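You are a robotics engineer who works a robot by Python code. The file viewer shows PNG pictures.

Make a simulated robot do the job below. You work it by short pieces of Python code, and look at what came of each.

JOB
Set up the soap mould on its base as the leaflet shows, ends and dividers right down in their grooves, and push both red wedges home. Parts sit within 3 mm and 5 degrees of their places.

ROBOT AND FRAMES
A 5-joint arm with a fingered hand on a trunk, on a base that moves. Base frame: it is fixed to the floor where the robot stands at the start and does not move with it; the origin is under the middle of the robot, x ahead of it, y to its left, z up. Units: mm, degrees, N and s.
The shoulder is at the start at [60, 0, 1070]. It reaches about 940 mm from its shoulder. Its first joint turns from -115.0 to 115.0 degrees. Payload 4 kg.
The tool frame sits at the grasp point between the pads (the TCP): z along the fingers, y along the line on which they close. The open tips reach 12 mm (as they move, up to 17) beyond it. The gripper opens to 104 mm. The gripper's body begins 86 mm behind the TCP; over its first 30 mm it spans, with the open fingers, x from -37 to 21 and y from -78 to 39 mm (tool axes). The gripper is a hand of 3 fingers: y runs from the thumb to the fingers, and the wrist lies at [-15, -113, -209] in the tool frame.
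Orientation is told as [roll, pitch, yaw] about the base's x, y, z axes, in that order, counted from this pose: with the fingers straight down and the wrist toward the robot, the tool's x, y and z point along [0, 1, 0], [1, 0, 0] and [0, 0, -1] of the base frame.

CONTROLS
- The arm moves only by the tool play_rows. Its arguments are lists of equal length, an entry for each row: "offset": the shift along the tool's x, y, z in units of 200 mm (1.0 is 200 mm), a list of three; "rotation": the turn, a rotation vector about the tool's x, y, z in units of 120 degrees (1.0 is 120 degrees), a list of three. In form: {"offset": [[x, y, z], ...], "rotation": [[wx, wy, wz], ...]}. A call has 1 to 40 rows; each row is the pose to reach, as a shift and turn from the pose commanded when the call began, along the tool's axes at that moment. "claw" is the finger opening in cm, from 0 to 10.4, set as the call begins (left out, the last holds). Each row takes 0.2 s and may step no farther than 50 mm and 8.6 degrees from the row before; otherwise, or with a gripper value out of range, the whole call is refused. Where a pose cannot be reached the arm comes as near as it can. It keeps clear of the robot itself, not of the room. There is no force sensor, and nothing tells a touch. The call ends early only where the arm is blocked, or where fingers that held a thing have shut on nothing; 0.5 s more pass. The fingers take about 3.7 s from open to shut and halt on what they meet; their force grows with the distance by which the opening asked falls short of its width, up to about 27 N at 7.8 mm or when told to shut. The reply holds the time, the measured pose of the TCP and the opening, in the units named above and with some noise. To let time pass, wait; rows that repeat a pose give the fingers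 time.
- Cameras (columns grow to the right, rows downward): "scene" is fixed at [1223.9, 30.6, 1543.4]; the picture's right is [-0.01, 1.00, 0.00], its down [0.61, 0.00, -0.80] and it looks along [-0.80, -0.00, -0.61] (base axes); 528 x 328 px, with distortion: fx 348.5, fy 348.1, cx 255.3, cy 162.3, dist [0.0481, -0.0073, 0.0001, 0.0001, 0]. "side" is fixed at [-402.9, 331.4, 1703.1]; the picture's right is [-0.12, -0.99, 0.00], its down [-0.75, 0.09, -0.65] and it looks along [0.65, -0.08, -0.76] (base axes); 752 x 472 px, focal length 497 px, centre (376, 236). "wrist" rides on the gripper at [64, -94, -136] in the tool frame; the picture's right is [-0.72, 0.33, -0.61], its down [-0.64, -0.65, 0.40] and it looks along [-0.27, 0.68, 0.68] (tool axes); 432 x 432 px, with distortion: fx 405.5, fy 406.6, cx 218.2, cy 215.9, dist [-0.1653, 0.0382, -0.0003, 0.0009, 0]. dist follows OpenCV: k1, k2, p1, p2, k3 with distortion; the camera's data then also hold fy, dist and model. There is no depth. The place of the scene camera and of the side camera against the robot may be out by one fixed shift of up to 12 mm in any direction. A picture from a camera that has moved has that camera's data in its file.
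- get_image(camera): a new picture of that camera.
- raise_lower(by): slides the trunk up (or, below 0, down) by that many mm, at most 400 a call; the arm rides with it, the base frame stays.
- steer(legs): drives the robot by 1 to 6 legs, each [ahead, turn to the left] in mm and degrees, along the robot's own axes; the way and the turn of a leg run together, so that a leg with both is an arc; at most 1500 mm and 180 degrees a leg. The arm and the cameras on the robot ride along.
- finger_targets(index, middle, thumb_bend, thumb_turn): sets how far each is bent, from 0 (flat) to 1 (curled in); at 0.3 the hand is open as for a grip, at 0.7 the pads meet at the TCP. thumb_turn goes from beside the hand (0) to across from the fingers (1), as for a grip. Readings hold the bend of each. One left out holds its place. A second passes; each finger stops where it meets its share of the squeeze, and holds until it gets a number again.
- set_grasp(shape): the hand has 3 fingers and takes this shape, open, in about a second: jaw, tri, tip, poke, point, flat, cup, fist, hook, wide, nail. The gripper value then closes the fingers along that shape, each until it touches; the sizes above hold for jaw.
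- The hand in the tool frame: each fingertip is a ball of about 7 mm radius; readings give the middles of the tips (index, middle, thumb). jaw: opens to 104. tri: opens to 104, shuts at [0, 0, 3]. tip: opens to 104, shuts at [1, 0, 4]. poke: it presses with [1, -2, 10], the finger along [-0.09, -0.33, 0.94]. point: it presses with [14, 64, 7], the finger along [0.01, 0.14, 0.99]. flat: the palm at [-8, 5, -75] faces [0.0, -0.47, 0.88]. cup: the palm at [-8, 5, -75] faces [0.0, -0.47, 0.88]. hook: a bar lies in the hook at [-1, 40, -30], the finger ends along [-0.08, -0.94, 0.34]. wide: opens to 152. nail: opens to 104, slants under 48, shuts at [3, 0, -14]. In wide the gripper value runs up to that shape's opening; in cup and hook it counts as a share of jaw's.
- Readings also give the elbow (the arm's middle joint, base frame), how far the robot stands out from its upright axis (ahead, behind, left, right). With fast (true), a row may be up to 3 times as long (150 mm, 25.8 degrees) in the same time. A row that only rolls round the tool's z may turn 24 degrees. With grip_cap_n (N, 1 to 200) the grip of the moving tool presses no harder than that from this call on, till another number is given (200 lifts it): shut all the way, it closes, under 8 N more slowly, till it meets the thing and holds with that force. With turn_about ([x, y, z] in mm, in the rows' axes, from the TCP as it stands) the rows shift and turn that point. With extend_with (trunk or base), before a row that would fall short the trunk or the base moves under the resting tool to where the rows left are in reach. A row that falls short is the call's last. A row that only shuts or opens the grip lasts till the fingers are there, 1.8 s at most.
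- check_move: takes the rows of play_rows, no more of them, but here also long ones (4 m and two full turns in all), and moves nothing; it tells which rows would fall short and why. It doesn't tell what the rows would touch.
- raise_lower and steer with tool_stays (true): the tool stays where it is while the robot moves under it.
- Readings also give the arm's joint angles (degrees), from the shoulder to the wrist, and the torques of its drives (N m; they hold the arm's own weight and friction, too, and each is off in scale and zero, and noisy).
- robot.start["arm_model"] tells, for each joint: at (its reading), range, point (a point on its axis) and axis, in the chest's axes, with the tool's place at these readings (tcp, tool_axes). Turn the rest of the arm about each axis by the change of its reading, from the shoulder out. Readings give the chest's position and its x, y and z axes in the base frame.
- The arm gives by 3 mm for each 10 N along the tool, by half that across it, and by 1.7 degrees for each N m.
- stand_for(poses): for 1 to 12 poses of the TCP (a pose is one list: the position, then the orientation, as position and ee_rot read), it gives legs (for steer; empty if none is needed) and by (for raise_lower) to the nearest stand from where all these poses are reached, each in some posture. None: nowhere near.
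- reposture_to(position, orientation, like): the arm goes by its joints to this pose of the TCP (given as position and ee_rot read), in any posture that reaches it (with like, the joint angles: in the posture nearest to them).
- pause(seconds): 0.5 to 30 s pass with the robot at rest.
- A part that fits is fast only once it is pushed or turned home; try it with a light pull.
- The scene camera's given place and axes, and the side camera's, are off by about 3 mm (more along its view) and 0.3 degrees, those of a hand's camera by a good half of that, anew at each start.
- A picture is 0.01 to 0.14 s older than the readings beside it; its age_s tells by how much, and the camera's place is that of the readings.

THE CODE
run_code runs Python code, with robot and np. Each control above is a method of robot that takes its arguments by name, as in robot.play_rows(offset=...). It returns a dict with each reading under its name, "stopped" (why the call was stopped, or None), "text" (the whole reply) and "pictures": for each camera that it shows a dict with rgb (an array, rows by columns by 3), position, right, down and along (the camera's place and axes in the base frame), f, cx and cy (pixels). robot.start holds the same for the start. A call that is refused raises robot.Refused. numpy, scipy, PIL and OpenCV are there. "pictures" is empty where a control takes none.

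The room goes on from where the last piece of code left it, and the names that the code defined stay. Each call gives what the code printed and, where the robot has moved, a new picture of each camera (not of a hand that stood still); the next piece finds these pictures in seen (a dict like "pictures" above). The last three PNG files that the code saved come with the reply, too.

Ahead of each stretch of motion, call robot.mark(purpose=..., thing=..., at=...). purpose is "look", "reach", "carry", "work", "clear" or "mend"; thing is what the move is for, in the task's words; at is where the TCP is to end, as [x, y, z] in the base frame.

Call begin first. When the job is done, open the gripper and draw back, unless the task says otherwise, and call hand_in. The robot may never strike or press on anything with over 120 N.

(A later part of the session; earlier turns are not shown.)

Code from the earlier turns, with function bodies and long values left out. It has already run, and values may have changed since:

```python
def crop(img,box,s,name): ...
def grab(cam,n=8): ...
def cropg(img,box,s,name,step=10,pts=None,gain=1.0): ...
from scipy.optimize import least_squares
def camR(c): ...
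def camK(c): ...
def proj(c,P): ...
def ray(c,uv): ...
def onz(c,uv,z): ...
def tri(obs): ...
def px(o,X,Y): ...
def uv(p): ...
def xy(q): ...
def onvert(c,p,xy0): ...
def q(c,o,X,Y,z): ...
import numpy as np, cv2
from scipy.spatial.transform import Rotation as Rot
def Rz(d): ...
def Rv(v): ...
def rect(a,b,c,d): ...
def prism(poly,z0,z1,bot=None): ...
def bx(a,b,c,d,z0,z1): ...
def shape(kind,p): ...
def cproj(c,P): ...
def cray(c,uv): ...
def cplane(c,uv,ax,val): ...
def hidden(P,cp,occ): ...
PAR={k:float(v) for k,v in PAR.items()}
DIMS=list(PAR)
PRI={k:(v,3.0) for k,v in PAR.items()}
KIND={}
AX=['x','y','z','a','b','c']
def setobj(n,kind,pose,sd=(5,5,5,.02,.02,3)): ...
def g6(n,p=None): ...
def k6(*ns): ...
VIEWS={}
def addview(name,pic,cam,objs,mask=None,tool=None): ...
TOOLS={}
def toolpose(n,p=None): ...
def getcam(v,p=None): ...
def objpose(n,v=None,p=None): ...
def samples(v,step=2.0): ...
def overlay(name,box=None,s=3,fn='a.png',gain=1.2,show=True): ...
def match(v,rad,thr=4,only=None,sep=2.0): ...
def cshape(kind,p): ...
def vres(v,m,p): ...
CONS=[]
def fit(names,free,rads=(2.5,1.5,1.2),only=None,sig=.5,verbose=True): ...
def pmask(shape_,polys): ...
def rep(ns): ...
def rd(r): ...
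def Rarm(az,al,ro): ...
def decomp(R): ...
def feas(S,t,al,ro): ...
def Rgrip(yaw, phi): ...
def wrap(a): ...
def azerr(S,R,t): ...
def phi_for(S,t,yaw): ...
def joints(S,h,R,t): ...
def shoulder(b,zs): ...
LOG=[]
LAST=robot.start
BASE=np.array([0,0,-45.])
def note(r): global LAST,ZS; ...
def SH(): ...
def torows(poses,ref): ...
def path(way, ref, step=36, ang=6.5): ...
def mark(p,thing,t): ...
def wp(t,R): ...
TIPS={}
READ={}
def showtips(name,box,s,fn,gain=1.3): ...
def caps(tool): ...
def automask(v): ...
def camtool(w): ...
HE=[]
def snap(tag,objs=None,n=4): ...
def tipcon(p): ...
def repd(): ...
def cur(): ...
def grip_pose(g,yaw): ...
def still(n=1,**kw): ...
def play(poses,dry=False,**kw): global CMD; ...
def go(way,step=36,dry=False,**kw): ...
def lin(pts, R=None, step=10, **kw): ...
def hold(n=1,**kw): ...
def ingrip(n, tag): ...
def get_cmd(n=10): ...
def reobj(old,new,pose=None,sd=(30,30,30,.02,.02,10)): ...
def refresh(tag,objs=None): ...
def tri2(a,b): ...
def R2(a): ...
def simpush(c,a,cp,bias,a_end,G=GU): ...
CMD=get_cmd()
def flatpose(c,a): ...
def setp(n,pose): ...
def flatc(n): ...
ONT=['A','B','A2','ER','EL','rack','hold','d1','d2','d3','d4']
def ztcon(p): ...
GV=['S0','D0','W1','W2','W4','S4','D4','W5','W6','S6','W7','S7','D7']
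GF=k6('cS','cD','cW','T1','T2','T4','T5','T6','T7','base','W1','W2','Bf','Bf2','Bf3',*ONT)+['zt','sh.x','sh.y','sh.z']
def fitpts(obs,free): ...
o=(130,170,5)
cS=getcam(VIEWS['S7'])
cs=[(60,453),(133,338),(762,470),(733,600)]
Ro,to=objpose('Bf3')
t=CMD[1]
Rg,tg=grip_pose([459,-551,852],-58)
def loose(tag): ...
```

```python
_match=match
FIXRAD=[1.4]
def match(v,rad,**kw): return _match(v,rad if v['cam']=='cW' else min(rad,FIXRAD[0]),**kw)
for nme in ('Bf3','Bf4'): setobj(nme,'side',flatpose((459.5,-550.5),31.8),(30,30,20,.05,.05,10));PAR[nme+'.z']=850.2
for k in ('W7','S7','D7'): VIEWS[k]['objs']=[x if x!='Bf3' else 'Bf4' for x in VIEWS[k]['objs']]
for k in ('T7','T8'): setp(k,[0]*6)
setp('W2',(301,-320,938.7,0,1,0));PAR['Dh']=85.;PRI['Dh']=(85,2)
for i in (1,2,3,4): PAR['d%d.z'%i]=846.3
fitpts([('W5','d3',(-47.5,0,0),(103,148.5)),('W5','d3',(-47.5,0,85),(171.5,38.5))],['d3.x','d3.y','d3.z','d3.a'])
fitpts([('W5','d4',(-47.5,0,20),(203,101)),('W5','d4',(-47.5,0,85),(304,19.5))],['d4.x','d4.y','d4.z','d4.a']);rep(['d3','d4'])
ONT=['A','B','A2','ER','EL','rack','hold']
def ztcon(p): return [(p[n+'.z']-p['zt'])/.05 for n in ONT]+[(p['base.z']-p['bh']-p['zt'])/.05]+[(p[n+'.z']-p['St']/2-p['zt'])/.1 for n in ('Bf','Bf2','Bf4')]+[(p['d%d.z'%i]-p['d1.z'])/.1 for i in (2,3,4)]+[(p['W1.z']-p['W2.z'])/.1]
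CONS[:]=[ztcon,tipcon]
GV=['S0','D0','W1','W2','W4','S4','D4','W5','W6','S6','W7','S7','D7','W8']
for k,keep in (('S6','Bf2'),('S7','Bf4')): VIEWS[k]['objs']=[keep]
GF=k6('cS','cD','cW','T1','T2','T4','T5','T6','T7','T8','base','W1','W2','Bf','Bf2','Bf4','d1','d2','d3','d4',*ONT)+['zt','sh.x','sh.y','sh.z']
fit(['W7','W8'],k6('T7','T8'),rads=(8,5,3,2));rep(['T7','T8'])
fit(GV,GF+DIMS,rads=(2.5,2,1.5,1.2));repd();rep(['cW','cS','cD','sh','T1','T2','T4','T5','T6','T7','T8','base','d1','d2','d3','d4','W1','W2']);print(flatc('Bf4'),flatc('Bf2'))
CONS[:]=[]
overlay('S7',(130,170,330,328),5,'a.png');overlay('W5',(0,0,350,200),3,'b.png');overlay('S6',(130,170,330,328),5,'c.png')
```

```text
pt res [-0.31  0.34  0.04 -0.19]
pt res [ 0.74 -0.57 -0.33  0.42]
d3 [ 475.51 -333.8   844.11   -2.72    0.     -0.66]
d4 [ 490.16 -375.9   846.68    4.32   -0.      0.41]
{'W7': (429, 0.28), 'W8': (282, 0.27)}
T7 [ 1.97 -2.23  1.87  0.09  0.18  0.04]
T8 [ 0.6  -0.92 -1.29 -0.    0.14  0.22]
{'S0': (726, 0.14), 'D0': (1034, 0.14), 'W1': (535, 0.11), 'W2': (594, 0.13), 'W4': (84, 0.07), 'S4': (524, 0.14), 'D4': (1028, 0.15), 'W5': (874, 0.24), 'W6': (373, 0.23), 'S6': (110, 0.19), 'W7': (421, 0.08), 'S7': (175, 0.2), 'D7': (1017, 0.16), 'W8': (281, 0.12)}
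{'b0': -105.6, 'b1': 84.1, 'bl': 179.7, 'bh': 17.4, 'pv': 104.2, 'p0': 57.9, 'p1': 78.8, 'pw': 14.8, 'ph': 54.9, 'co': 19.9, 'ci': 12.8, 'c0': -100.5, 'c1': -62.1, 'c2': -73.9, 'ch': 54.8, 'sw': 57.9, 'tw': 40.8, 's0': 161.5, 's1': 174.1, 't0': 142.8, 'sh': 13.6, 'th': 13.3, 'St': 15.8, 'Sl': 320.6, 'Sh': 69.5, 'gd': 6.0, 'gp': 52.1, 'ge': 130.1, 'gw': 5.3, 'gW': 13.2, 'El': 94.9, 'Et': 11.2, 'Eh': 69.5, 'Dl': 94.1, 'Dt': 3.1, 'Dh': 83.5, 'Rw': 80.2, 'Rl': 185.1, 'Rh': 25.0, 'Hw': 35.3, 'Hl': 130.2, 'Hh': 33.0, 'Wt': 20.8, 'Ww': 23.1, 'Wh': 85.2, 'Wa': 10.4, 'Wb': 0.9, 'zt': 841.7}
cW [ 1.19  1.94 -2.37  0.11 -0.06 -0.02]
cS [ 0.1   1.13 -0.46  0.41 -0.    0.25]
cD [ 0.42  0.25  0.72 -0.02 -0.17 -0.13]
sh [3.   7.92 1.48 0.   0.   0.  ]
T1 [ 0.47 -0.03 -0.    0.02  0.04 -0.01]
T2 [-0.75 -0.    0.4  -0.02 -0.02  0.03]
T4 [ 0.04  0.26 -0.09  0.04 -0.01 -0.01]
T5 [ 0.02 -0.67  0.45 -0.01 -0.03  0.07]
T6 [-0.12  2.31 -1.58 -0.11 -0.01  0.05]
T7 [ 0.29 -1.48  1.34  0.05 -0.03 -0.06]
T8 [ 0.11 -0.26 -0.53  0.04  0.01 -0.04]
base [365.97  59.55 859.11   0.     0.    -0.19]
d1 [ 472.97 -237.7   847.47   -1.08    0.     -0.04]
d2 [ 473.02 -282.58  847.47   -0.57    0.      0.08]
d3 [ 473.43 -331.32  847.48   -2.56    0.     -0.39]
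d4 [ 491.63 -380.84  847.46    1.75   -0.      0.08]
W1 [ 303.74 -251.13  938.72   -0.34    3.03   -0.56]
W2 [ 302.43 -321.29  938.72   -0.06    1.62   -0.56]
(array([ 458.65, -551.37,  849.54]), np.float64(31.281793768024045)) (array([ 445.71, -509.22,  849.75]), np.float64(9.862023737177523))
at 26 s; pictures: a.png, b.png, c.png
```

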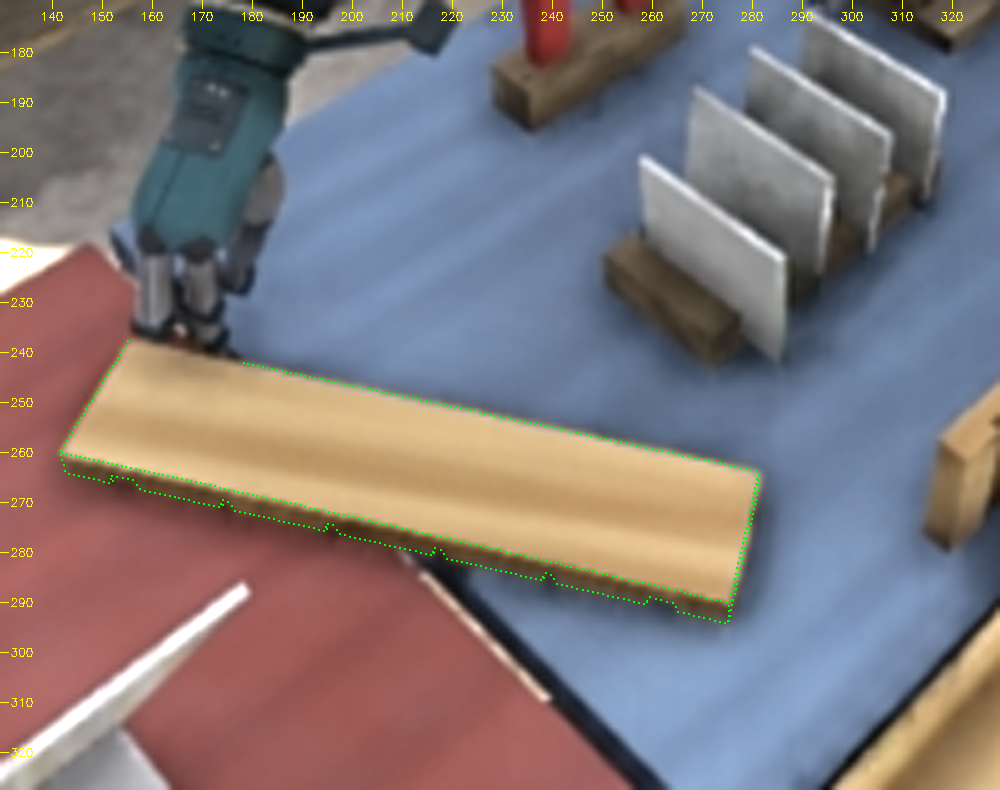

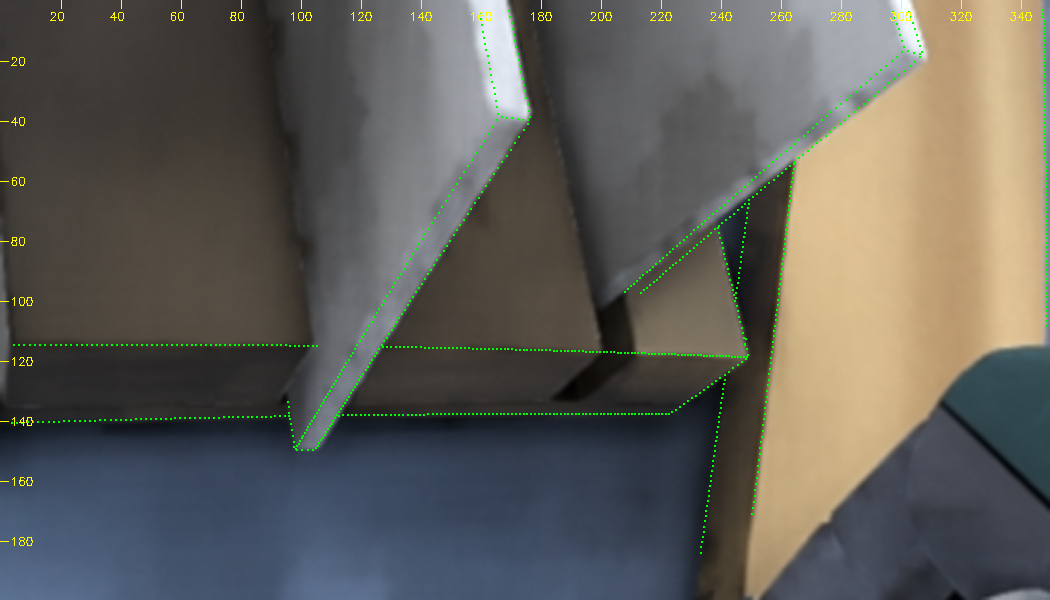

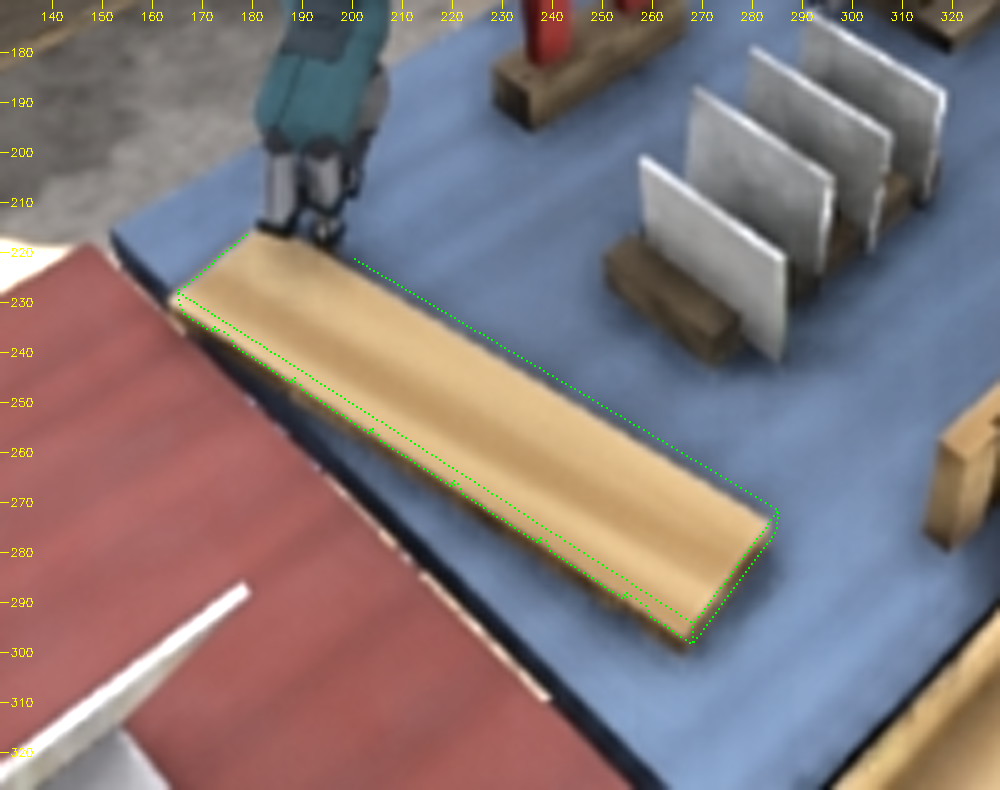

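```python
GV=['S0','D0','W1','W2','W4','S4','D4','W5','W7','S7','D7','W8'];GF=[k for k in GF if not k.startswith(('Bf2','T6'))]
CONS[:]=[lambda p:[x for i,x in enumerate(ztcon(p)) if i!=9],tipcon];fit(GV,GF+DIMS,rads=(2,1.5,1.2));CONS[:]=[];repd();rep(['cW','T7','T8','base'])
c,a=flatc('Bf4');print(c,a)
Rg,tg=grip_pose([c[0],c[1],PAR['zt']+9.6],a-90)
mark('mend','fallen side of the mould',tg)
go([wp(tg+[0,0,25],Rg),wp(tg,Rg)],step=20,claw=8.4)
hold(claw=0.0,grip_cap_n=10)
snap('9');loose('9')
OB=ingrip('Bf4','9');refresh('9',OB)
fit(['W9'],k6('Bf4h'),rads=(6,4,2,1.2),only=['Bf4h']);rep(['Bf4h'])
overlay('W9',None,2,'a.png')
```

```text
{'S0': (725, 0.13), 'D0': (1034, 0.14), 'W1': (535, 0.11), 'W2': (594, 0.14), 'W4': (84, 0.07), 'S4': (525, 0.13), 'D4': (1026, 0.15), 'W5': (867, 0.23), 'W7': (421, 0.08), 'S7': (172, 0.15), 'D7': (1013, 0.16), 'W8': (279, 0.09)}
{'b0': -105.7, 'b1': 84.2, 'bl': 179.8, 'bh': 17.5, 'pv': 104.3, 'p0': 58.0, 'p1': 78.9, 'pw': 14.8, 'ph': 55.0, 'co': 20.0, 'ci': 12.7, 'c0': -100.5, 'c1': -62.1, 'c2': -73.8, 'ch': 54.8, 'sw': 58.0, 'tw': 40.9, 's0': 161.7, 's1': 174.2, 't0': 142.9, 'sh': 13.6, 'th': 13.3, 'St': 15.8, 'Sl': 320.8, 'Sh': 69.8, 'gd': 6.0, 'gp': 52.1, 'ge': 130.2, 'gw': 5.4, 'gW': 13.3, 'El': 95.0, 'Et': 11.2, 'Eh': 69.6, 'Dl': 93.8, 'Dt': 3.6, 'Dh': 83.7, 'Rw': 80.1, 'Rl': 185.1, 'Rh': 25.1, 'Hw': 35.3, 'Hl': 130.3, 'Hh': 33.2, 'Wt': 20.8, 'Ww': 23.1, 'Wh': 85.2, 'Wa': 10.3, 'Wb': 0.9, 'zt': 840.4}
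cW [ 1.34  1.89 -1.55  0.17 -0.04 -0.03]
T7 [-0.09 -0.85  0.75  0.01 -0.04 -0.04]
T8 [ 0.14  0.29 -0.61  0.06 -0.01 -0.01]
base [366.35  59.91 857.88  -0.     0.    -0.23]
[ 458.56 -551.88  848.28] 31.26735192280593
phi 4.718367172138439 tcp [ 458.57 -552.45  853.49] joints [  7.5   46.22  90.37   6.15   7.81 542.17]
t=27.5 stopped: None tcp [ 458.49 -551.83  852.7 ] az/al/roll [-52.4   -0.05   7.65] w 85.5 base [2.47 0.21] -44.7 chest [  -0.07    0.49 1084.7 ]
   tips [[4.8, 49.5, 5.8], [-11.1, 47.0, 3.7], [0.4, -44.3, 3.9]] q [7.5, 46.3, 0.0, 90.3, 0.0, 6.2, 7.6] tq [0.96, -21.66, 1.31, -5.44, -0.03, -0.82, 0.21]
{"joints allow a turn about the tool's z of": [0.0, 0.0]}
   actual-cmd [-0.69  0.14 -0.2 ] [0.04 0.23 0.04] read-cmd [-0.09  0.63 -0.79]
t=28.6 stopped: None tcp [ 458.77 -551.83  853.  ] az/al/roll [-52.41  -0.14   7.63] w 75.8 base [2.47 0.21] -44.7 chest [  -0.07    0.35 1084.7 ]
   tips [[4.7, 45.4, 5.3], [-11.2, 41.9, 4.5], [-0.1, -38.5, 4.7]] q [7.5, 46.3, 0.0, 90.3, 0.0, 6.2, 7.5] tq [0.74, -20.06, 0.81, -5.92, 0.01, -0.56, 0.18]
{"joints allow a turn about the tool's z of": [0.0, 0.0]}
   actual-cmd [-0.46  0.08  0.05] [0.01 0.22 0.06] read-cmd [ 0.2   0.63 -0.49]
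tcp by camera [ 458.11 -552.37  853.54] [-52.66  -0.12   7.53] reading-camera [ 0.66  0.55 -0.54] [ 0.02 -0.07  0.17] azerr 0.17706488103368656
{'W9': (339, 0.08)}
Bf4h [ 0.32 -0.33 -2.23  0.46  0.23 -0.  ]
at 29 s; pictures: scene, wrist, side, a.png
```

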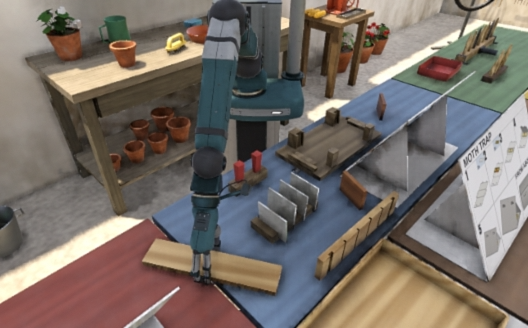

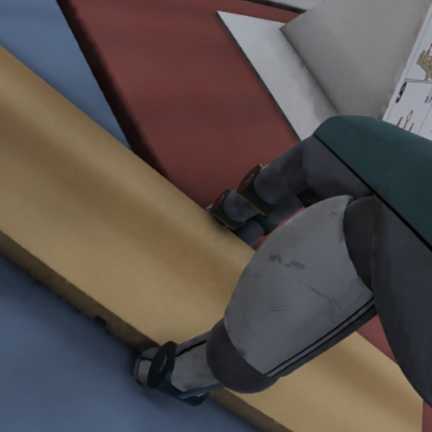

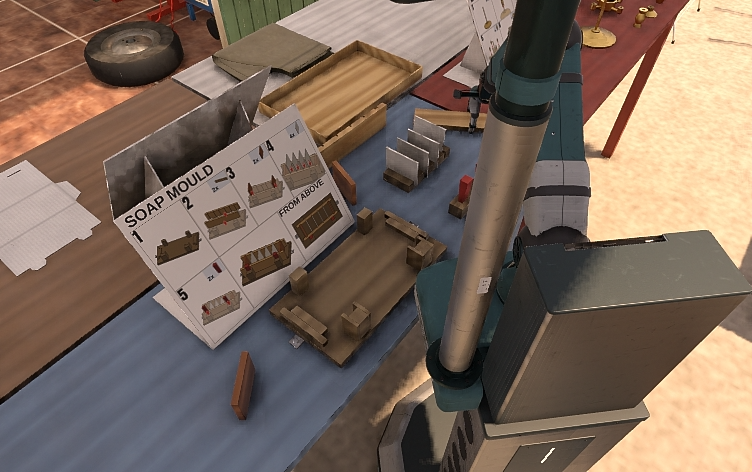

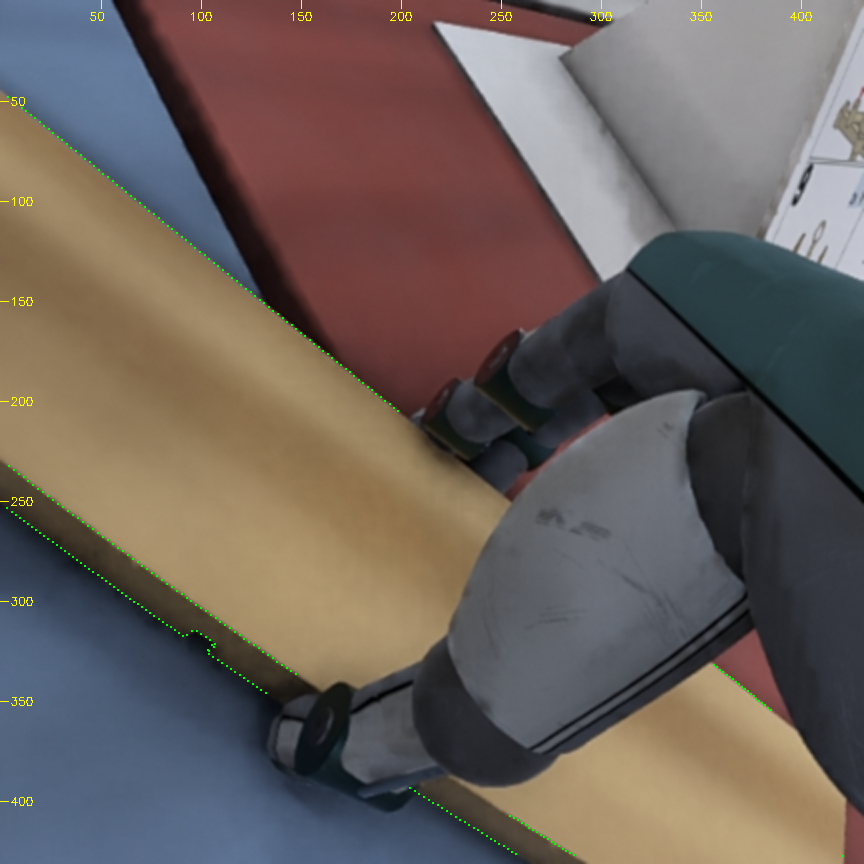

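```python
def wsnap(tag,objs,n=2):
    p=grab('wrist',n);addview('W'+tag,p,'cW',list(objs)+['leaf'],tool='T'+tag)
    TOOLS['T'+tag]=camtool(p);setobj('T'+tag,None,[0]*6,(.7,.7,.7,.12,.12,.12));TIPS['T'+tag]=np.array(LAST['fingertips']);READ['T'+tag]=LOG[-1];automask(VIEWS['W'+tag])
def track(tag,h,rads=(8,5,3,2,1.2)):
    wsnap(tag,OB);fit(['W'+tag],k6(h),rads=rads,only=[h]);rep([h])
lin([CMD[1]+[0,0,6]],step=3)
track('10','Bf4h');overlay('W10',None,2,'a.png')
note(robot.pause(seconds=1.5))
track('11','Bf4h');overlay('W11',None,2,'b.png')
```

```text
t=29.3 stopped: None tcp [ 457.85 -551.9   859.  ] az/al/roll [-52.4   -0.05   7.65] w 75.8 base [2.47 0.21] -44.7 chest [  -0.      0.42 1084.7 ]
   tips [[5.6, 44.2, 7.0], [-11.2, 41.9, 4.5], [-0.1, -38.5, 4.7]] q [7.5, 45.5, 0.0, 90.5, 0.0, 6.8, 7.6] tq [1.56, -22.23, 0.96, -6.24, -0.02, -0.91, 0.13]
{"joints allow a turn about the tool's z of": [0.0, 0.0]}
   actual-cmd [-0.5  -0.03 -0.81] [-0.01  0.19  0.05] read-cmd [-0.72  0.56 -0.49]
{'W10': (326, 0.08)}
Bf4h [ 0.54  0.22 -1.41  0.73  0.12  1.93]
t=30.8 stopped: None tcp [ 459.05 -552.82  859.5 ] az/al/roll [-52.4   -0.05   7.65] w 75.8 base [2.47 0.21] -44.7 chest [   0.      0.28 1084.7 ]
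   tips [[5.6, 44.2, 7.0], [-11.2, 41.9, 4.5], [-0.1, -38.5, 4.7]] q [7.5, 45.5, 0.0, 90.4, 0.0, 6.9, 7.5] tq [1.14, -22.04, 1.53, -6.59, 0.01, -0.89, 0.09]
{'W11': (323, 0.07)}
Bf4h [ 0.54  0.19 -1.4   0.72  0.14  2.16]
at 31 s; pictures: scene, wrist, side, a.png, b.png
```

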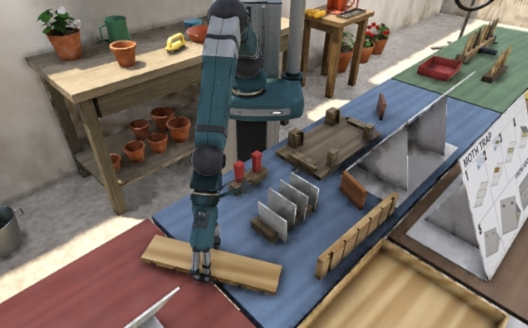

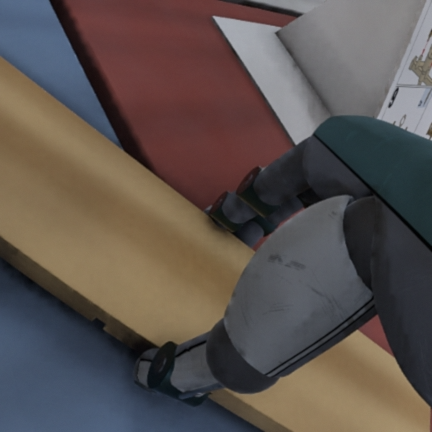

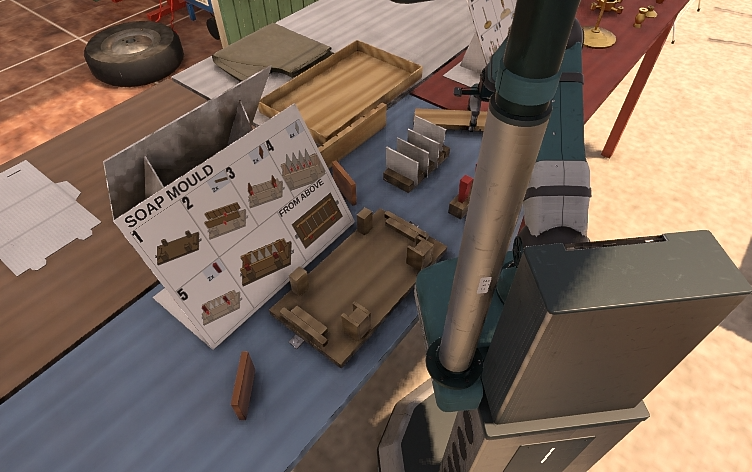

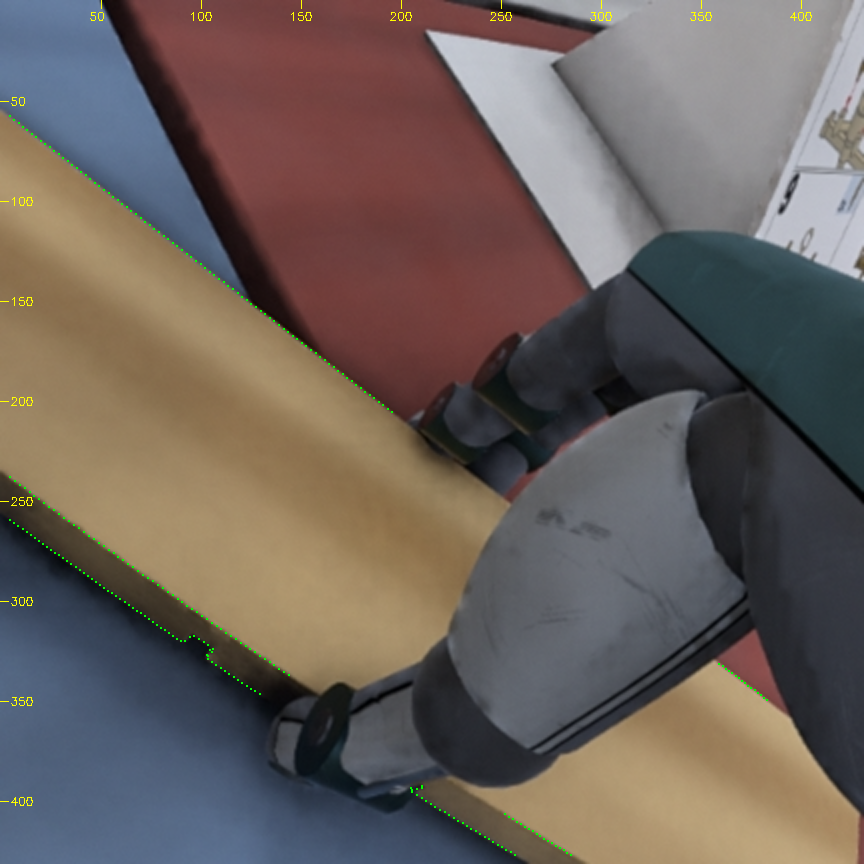

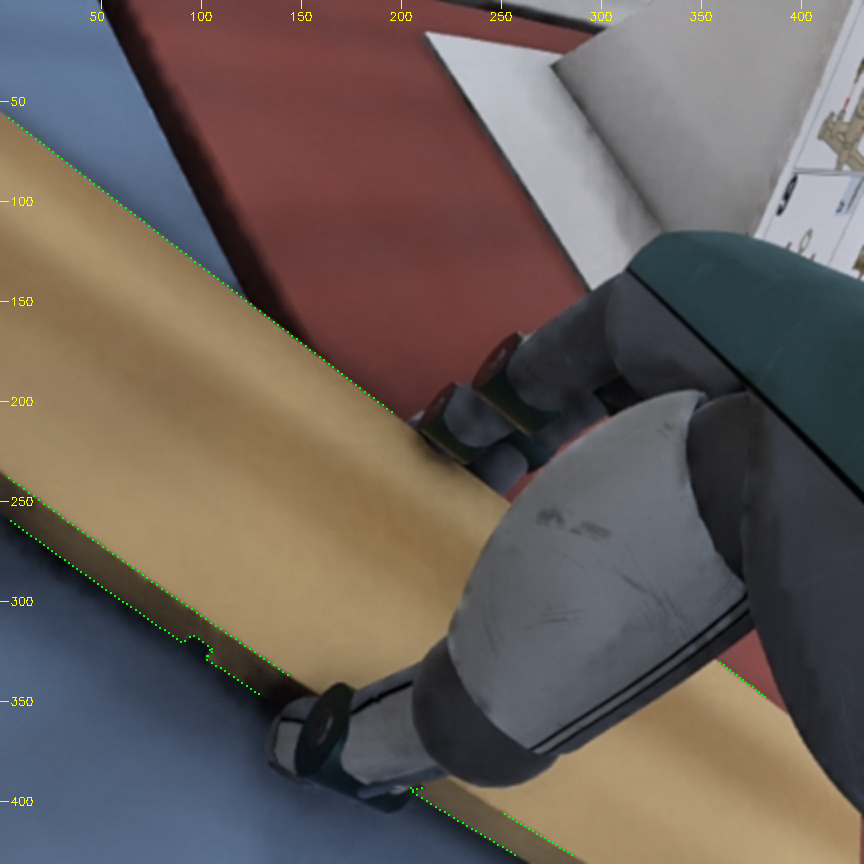

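```python
print([(r['time'],r['bend'],r['grip_width']) for r in LOG[-6:]])
c_=get_cmd(6);print(get_cmd.tips)
showtips('W11',(110,150,330,420),4,'a.png',1.8)
R,t=toolpose('T11');Ro,to=objpose('Bf4h',VIEWS['W11']);print('centre in tool',R.T@(to+Ro@[0,0,34.9]-t),R.T@Ro)
snap('12',OB);showtips('S12',(175,225,245,300),12,'b.png',1.3)
```

```text
[(24.9, [0.71, 0.93, 1.0, 1.0], 0.0), (25.8, [0.33, 0.33, 0.33, 0.98], 97.1), (27.5, [0.35, 0.39, 0.39, 0.99], 85.5), (28.6, [0.37, 0.43, 0.44, 0.99], 75.8), (29.3, [0.38, 0.43, 0.44, 0.99], 75.8), (30.8, [0.38, 0.43, 0.44, 0.99], 75.8)]
[[  5.08  45.25   7.15]
 [-10.8   42.22   4.11]
 [  0.05 -37.73   4.15]]
W11 [213.63 219.13]
W11 [238.41 240.86]
W11 [156.56 367.13]
centre in tool [0.42 0.93 5.95] [[-0.12 -0.99  0.01]
 [ 0.   -0.01 -1.  ]
 [ 0.99 -0.12  0.01]]
tcp by camera [ 458.26 -552.98  859.07] [-52.67  -0.14   7.54] reading-camera [0.79 0.16 0.43] [0.12 0.01 0.19] azerr 0.16367303123092825
S12 [206.65 279.9 ]
S12 [199.89 277.12]
S12 [216.35 249.73]
at 31 s; pictures: scene, wrist, side, a.png, b.png
```

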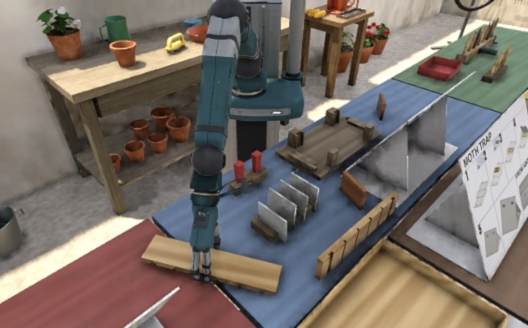

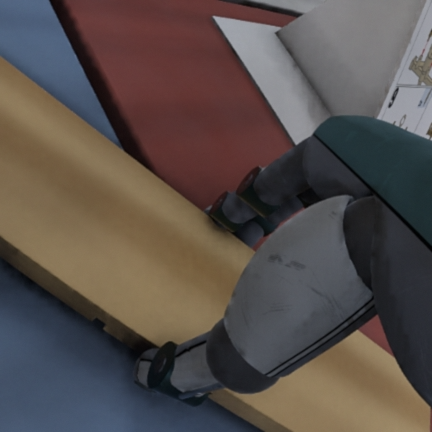

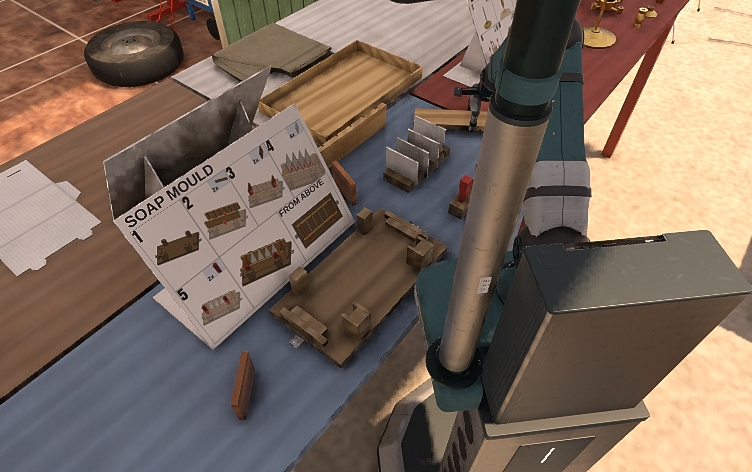

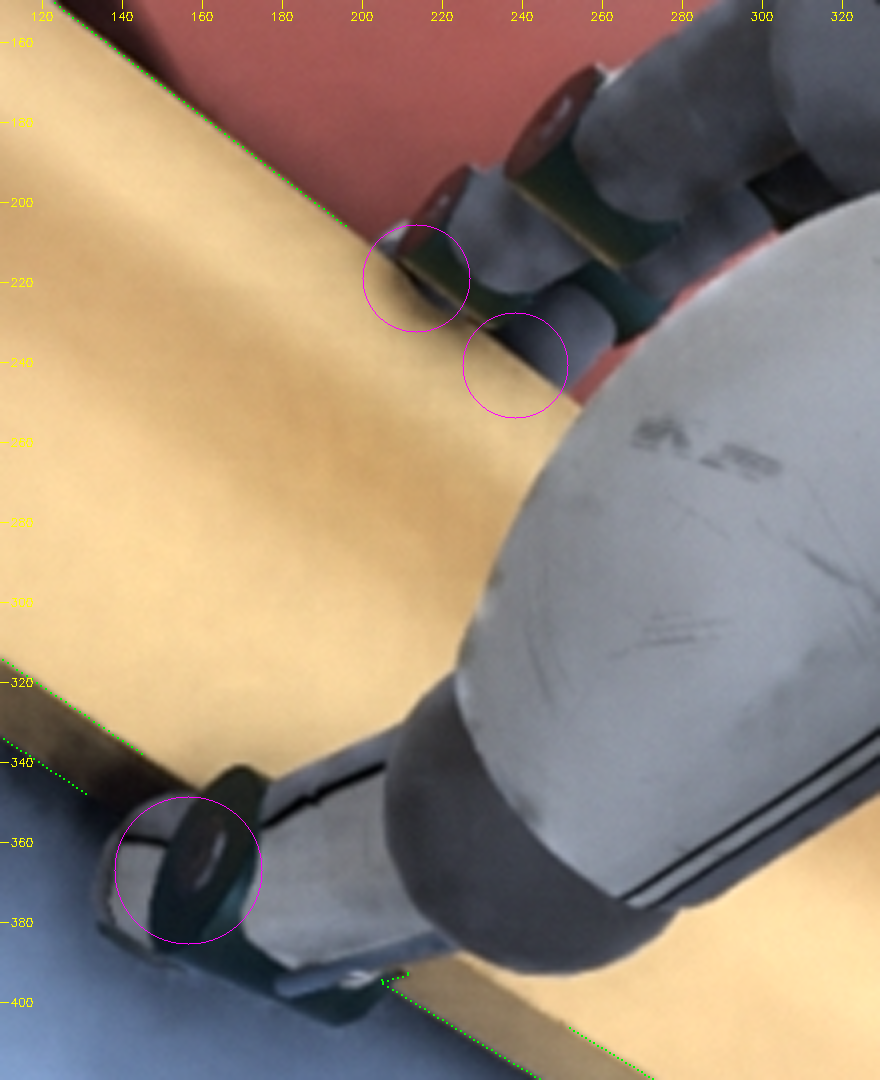

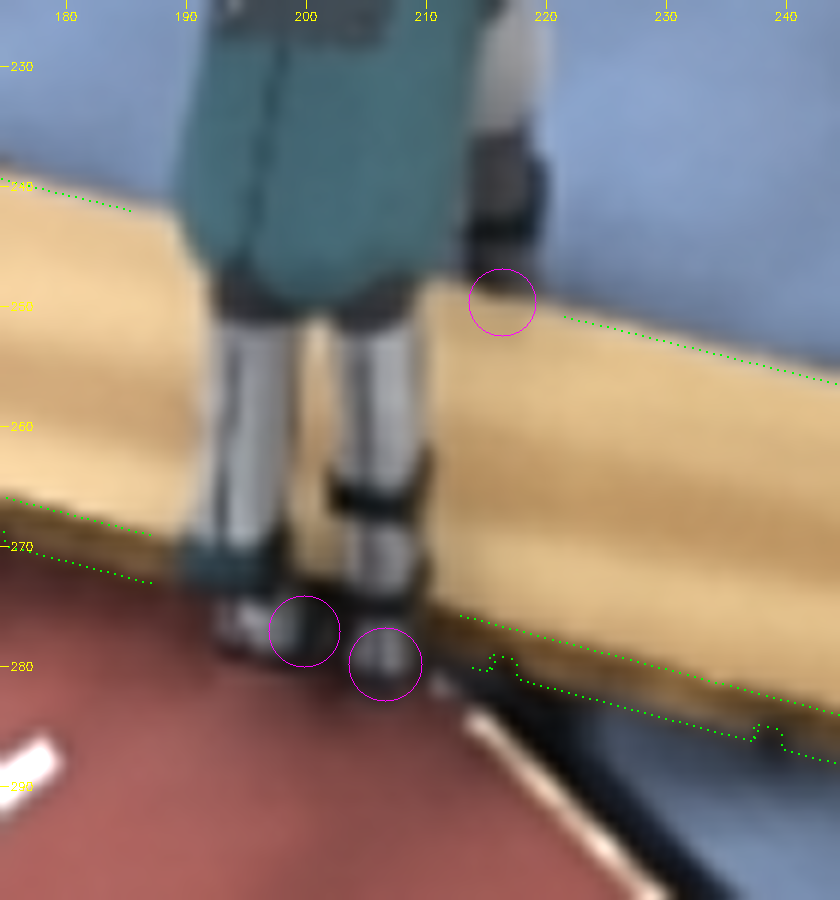

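```python
lin([CMD[1]+[0,0,14]],step=4)
def ends(tag,h):
    Ro,to=objpose(h,VIEWS['W'+tag]);E=cshape(KIND[h],PAR).reshape(-1,3);lo,hi=E.min(0),E.max(0)
    return np.array([to+Ro@[x,y,z] for x in (lo[0],hi[0]) for y in (lo[1],hi[1]) for z in (lo[2],hi[2])])
def search(tag,h,axes,rng_=8):
    # coarse search of the held pose about the grip point, then the fine fit
    v=VIEWS['W'+tag];g0=g6(h);best=[]
    for ax in axes:
        for d in np.arange(-rng_,rng_+.1,2):
            g=g0.copy();g[ax]+=d;PAR.update(zip(k6(h),g));fit(['W'+tag],k6(h),rads=(6,3,1.5),only=[h],verbose=False)
            m=match(v,1.2,only=[h]);best.append((np.sum(m['w']*(np.abs(vres(v,m,PAR))<.5)),g6(h)))
    best.sort(key=lambda x:-x[0]);PAR.update(zip(k6(h),best[0][1]));print(best[0])
wsnap('13',OB);search('13','Bf4h',[5]);print(ends('13','Bf4h')[4:]);overlay('W13',None,2,'a.png')
```

```text
t=32.1 stopped: None tcp [ 457.92 -552.82  872.3 ] az/al/roll [-52.54  -0.13   7.47] w 74.8 base [2.47 0.21] -44.7 chest [   0.07    0.35 1084.7 ]
   tips [[5.6, 44.2, 7.0], [-11.2, 41.9, 4.5], [0.2, -37.4, 3.3]] q [7.5, 44.2, 0.0, 90.3, 0.0, 8.3, 7.5] tq [1.26, -22.2, 1.2, -6.7, -0.01, -0.85, 0.19]
{"joints allow a turn about the tool's z of": [0.0, 0.0]}
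   actual-cmd [-0.62 -0.39 -1.37] [-0.03  0.24 -0.04] read-cmd [-0.65 -0.36 -1.19]
(np.float64(108.15171157670986), array([ 0.54,  0.28, -1.37,  0.75,  0.04,  2.79]))
[[ 614.59 -502.4   850.51]
 [ 579.27 -442.24  850.4 ]
 [ 338.3  -664.56  866.36]
 [ 302.98 -604.4   866.25]]
at 32 s; pictures: scene, wrist, side, a.png
```

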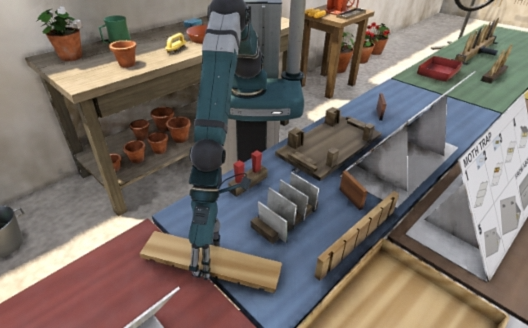

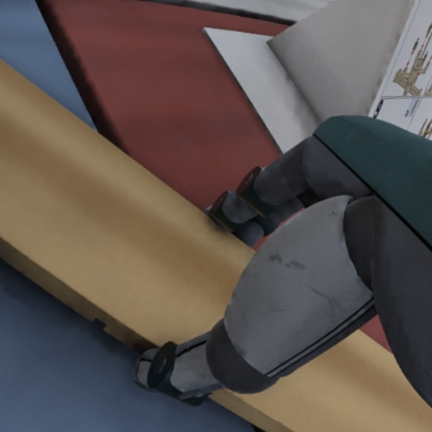

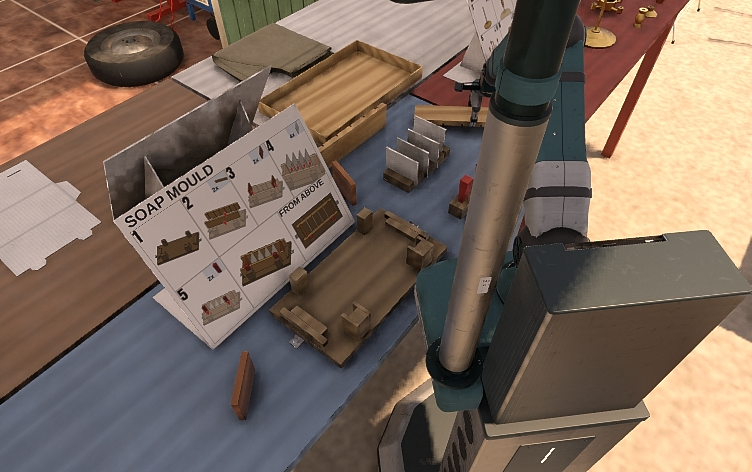

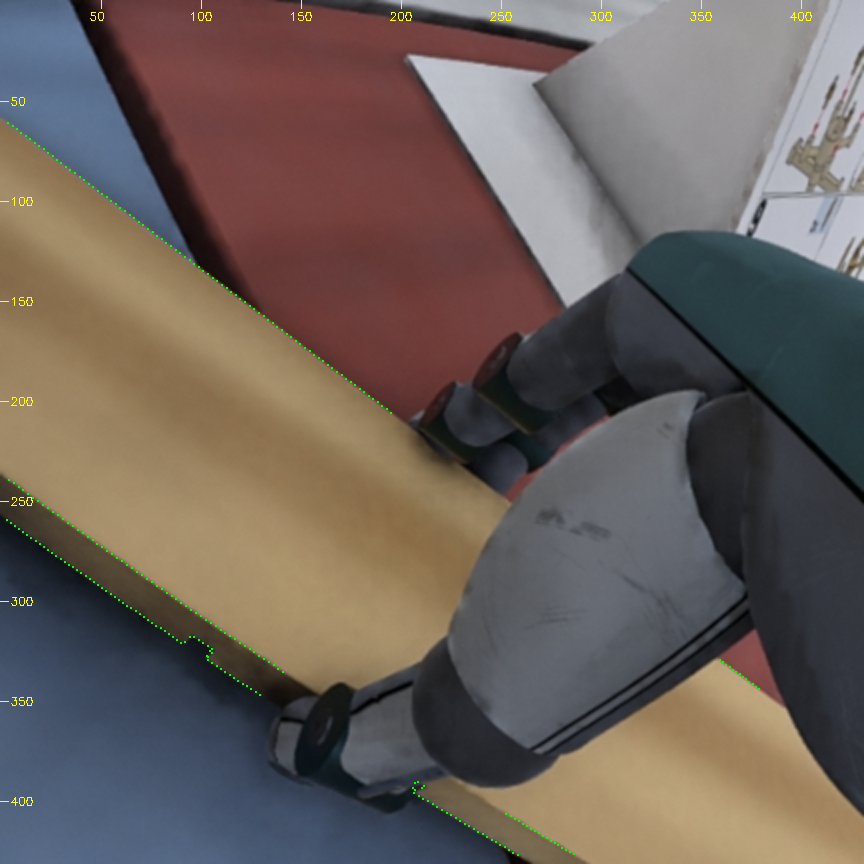

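```python
Rb,tb=objpose('base')
def B2W(p): Rb,tb=objpose('base');return tb+Rb@np.array(p,float)
tp=B2W([58-35-5,0,13.4+8+6]);Rp=Rgrip(0.5,phi_for(SH(),tp,0.5));print(tp,decomp(Rp))
way=[(np.array([420,-330,1025.]),0,12),(np.array([392,-190,992.]),0,13),(np.array([385,-70,972.]),0,14),wp(tp+[0,0,62],Rp)]
for w_ in way: S=shoulder(BASE,1335);print(joints(S,-45,feas(S,*w_),w_[0]))
mark('carry','side of the mould',tp)
note(robot.raise_lower(by=250))
CMD=get_cmd(8);print(CMD[1])
go(way,step=24)
snap('14',OB);loose('14')
search('14','Bf4h',[5],4);print(ends('14','Bf4h')[4:]);overlay('W14',None,2,'a.png');overlay('S14',(250,70,410,200),7,'b.png')
```

```text
[384.35  59.83 885.28] (np.float64(12.808552307904918), np.float64(-1.0227229830817848), np.float64(15.481400801834939))
[ -5.04  40.05 127.91 -24.96  12.   372.07]
[-18.7   43.58 142.3  -42.89  13.   295.24]
[-36.54  48.74 146.01 -51.75  14.   274.68]
[-57.81  54.44 141.78 -54.24  15.48 298.13]
t=35.4 stopped: None tcp [ 458.49 -553.1  1122.4 ] az/al/roll [-52.64  -0.13   7.47] w 72.9 base [2.47 0.21] -44.7 chest [   0.71    0.14 1330.9 ]
   tips [[4.3, 43.8, 6.3], [-11.2, 41.9, 4.5], [0.3, -39.5, 3.0]] q [7.6, 43.8, 0.0, 90.3, 0.0, 8.7, 7.5] tq [0.89, -21.07, 1.61, -7.27, 0.01, -0.84, 0.11]
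[ 458.61 -552.87 1123.34]
29 rows; would fall short: row 27, 28, 29 (row 27: the arm would meet the robot's body; short by 24.0 mm and 4.0 degrees; the last pose is in reach with the trunk moved by 100.0 mm; with extend_with the robot looks for a place from which the rows are in reach)
fingertips at the last pose, as now bent (base frame): [[256.0, 350.0, 941.0], [266.0, 337.0, 941.0], [202.0, 287.0, 944.0]]
Traceback (most recent call last):
  File "code33", line 10, in <module>
    go(way,step=24)
    ~~^^^^^^^^^^^^^
  File "code15", line 16, in go
    def go(way,step=36,dry=False,**kw): return play(path(way,CMD,step),dry,**kw)
                                               ~~~~^^^^^^^^^^^^^^^^^^^^^^^^^^^^^
  File "code15", line 11, in play
    raise RuntimeError('falls short')
RuntimeError: falls short
at 35 s; pictures: scene, wrist, side
```

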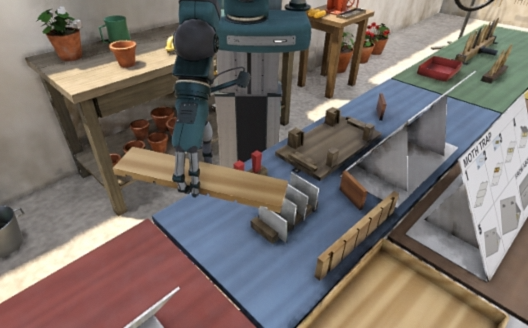

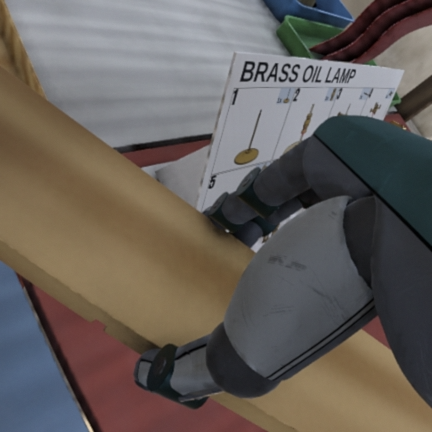

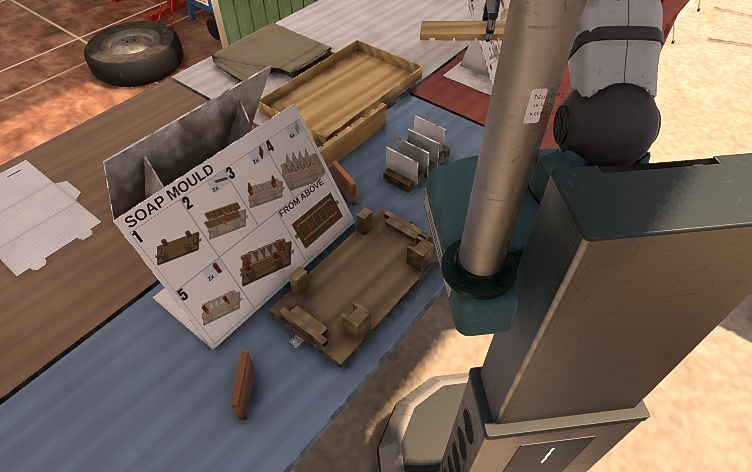

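```python
wsnap('14',OB);search('14','Bf4h',[5],2)
def move2d(b,leg):
    d,a=leg;h=np.radians(b[2]+a/2);ch=d*np.sinc(a/360);return np.array([b[0]+ch*np.cos(h),b[1]+ch*np.sin(h),b[2]+a])
def steer(legs):
    global BASE,CMD
    b=BASE.copy()
    for l in legs: b=move2d(b,l)
    R1,t1=CMD;r=note(robot.steer(legs=[[float(x) for x in l] for l in legs]));CMD=get_cmd(10);R2_,t2=CMD
    w=np.degrees(Rot.from_matrix(R2_@R1.T).as_rotvec());ax=uv(r['chest axes'][0]);h=np.degrees(np.arctan2(ax[1],ax[0]))
    bc=t2-Rz(h-BASE[2])@(t1-[*BASE[:2],0]);ch=uv(r['chest position'])
    print('planned',b,'by cmd',bc,BASE[2]+w[2],w[:2],'by chest',ch,h)
    BASE=np.array([*ch[:2],h]);print('azerr',azerr(SH(),*CMD))
    if r['stopped']: raise RuntimeError(r['text'])
steer([[-28,0]])
wsnap('15',OB);search('15','Bf4h',[5],2)
Rp=Rgrip(0.5,phi_for(SH(),tp,0.5));print(phi_for(SH(),tp,0.5))
way=[(np.array([420,-330,1025.]),0,11),(np.array([392,-190,992.]),0,11),(np.array([385,-70,972.]),0,11),wp(tp+[0,0,62],Rp)]
go(way,step=24,dry=True)
```

```text
(np.float64(83.85836532933124), array([ 1.33, -0.62, -1.13,  0.55, -1.04,  3.89]))
t=36.8 stopped: None tcp [ 440.1  -534.86 1121.3 ] az/al/roll [-52.63  -0.03   7.48] w 72.9 base [-19.3  19.3] -45.0 chest [ -17.61   18.03 1330.1 ]
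   tips [[4.3, 43.8, 6.3], [-11.2, 41.9, 4.5], [0.3, -39.5, 3.0]] q [7.5, 43.6, 0.0, 90.3, 0.0, 8.8, 7.5] tq [0.89, -21.61, 1.41, -6.88, 0.0, -0.83, 0.13]
planned [-19.8  19.8 -45. ] by cmd [-19.24  18.88  -0.23] -44.80552384707906 [-0.05  0.16] by chest [ -17.61   18.03 1330.1 ] -45.0
azerr -0.0431005605430812
(np.float64(82.34804304934693), array([ 1.35,  0.1 , -1.18,  0.61, -0.99,  3.91]))
7.081001360630629
29 rows; every row is in reach
fingertips at the last pose, as now bent (base frame): [[256.0, 349.0, 941.0], [266.0, 337.0, 942.0], [202.0, 286.0, 944.0]]
at 37 s; pictures: scene, wrist, side
```

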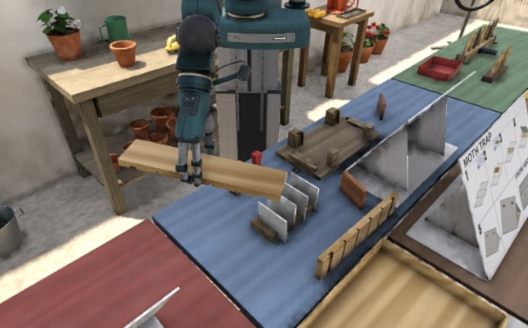

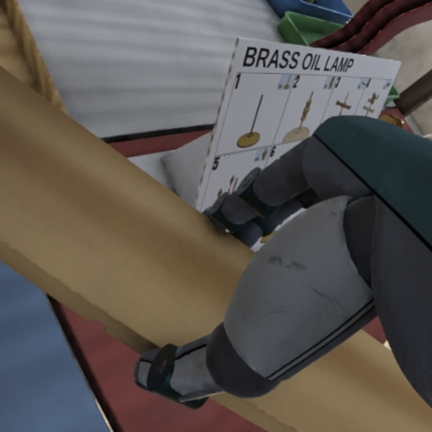

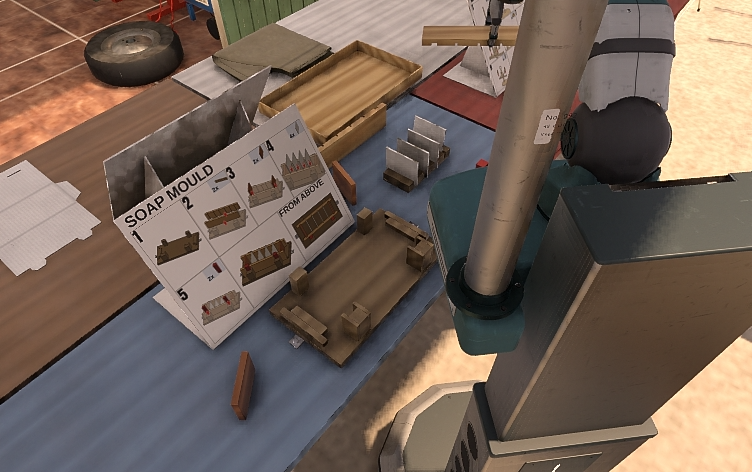

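```python
go(way,step=24)
snap('16',OB);loose('16')
search('16','Bf4h',[5],2)
fit(['W16','S16','D16'],k6('Bf4h','T16'),rads=(3,2,1.5,1.2),only=['Bf4h','base']);rep(['Bf4h','T16'])
def W2B(P): Rb,tb=objpose('base');return (np.array(P)-tb)@Rb
print(W2B(ends('16','Bf4h')[4:]));overlay('W16',None,2,'a.png');overlay('S16',(265,80,400,190),8,'b.png');overlay('D16',(250,190,460,380),5,'c.png',1.5)
```

```text
t=42.9 stopped: None tcp [384.1   58.97 945.6 ] az/al/roll [ 9.42 -0.25 11.45] w 73.3 base [-19.3  19.3] -45.0 chest [ -19.02   19.73 1330.5 ]
   tips [[4.3, 43.8, 6.3], [-11.2, 41.9, 4.5], [0.3, -39.5, 3.0]] q [-54.5, 52.6, 0.0, 139.9, 0.0, -49.9, 11.6] tq [0.42, -16.6, 1.16, 0.9, -0.07, -1.01, 0.11]
{"joints allow a turn about the tool's z of": [0.0, 0.0]}
   actual-cmd [-1.62  1.57 -1.35] [-0.09  0.37 -0.3 ] read-cmd [-0.25 -0.86 -1.68]
tcp by camera [382.73  61.4  945.93] [ 9.45 -0.19 11.61] reading-camera [ 1.37 -2.43 -0.33] [-0.09 -0.07  0.1 ] azerr 0.9234712551115933
(np.float64(72.21236200472717), array([ 1.49,  0.66, -1.43,  0.41, -0.6 ,  3.97]))
{'W16': (299, 0.1), 'S16': (216, 0.12), 'D16': (579, 0.15)}
Bf4h [ 1.69 -1.11 -1.49  0.37 -0.6   3.89]
T16 [ 1.43  0.03  0.69  0.04  0.   -0.04]
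[[  53.6   163.99   69.86]
 [ -16.16  164.04   70.89]
 [  53.47 -156.67   77.73]
 [ -16.28 -156.61   78.76]]
at 43 s; pictures: scene, wrist, side, a.png, b.png, c.png
```

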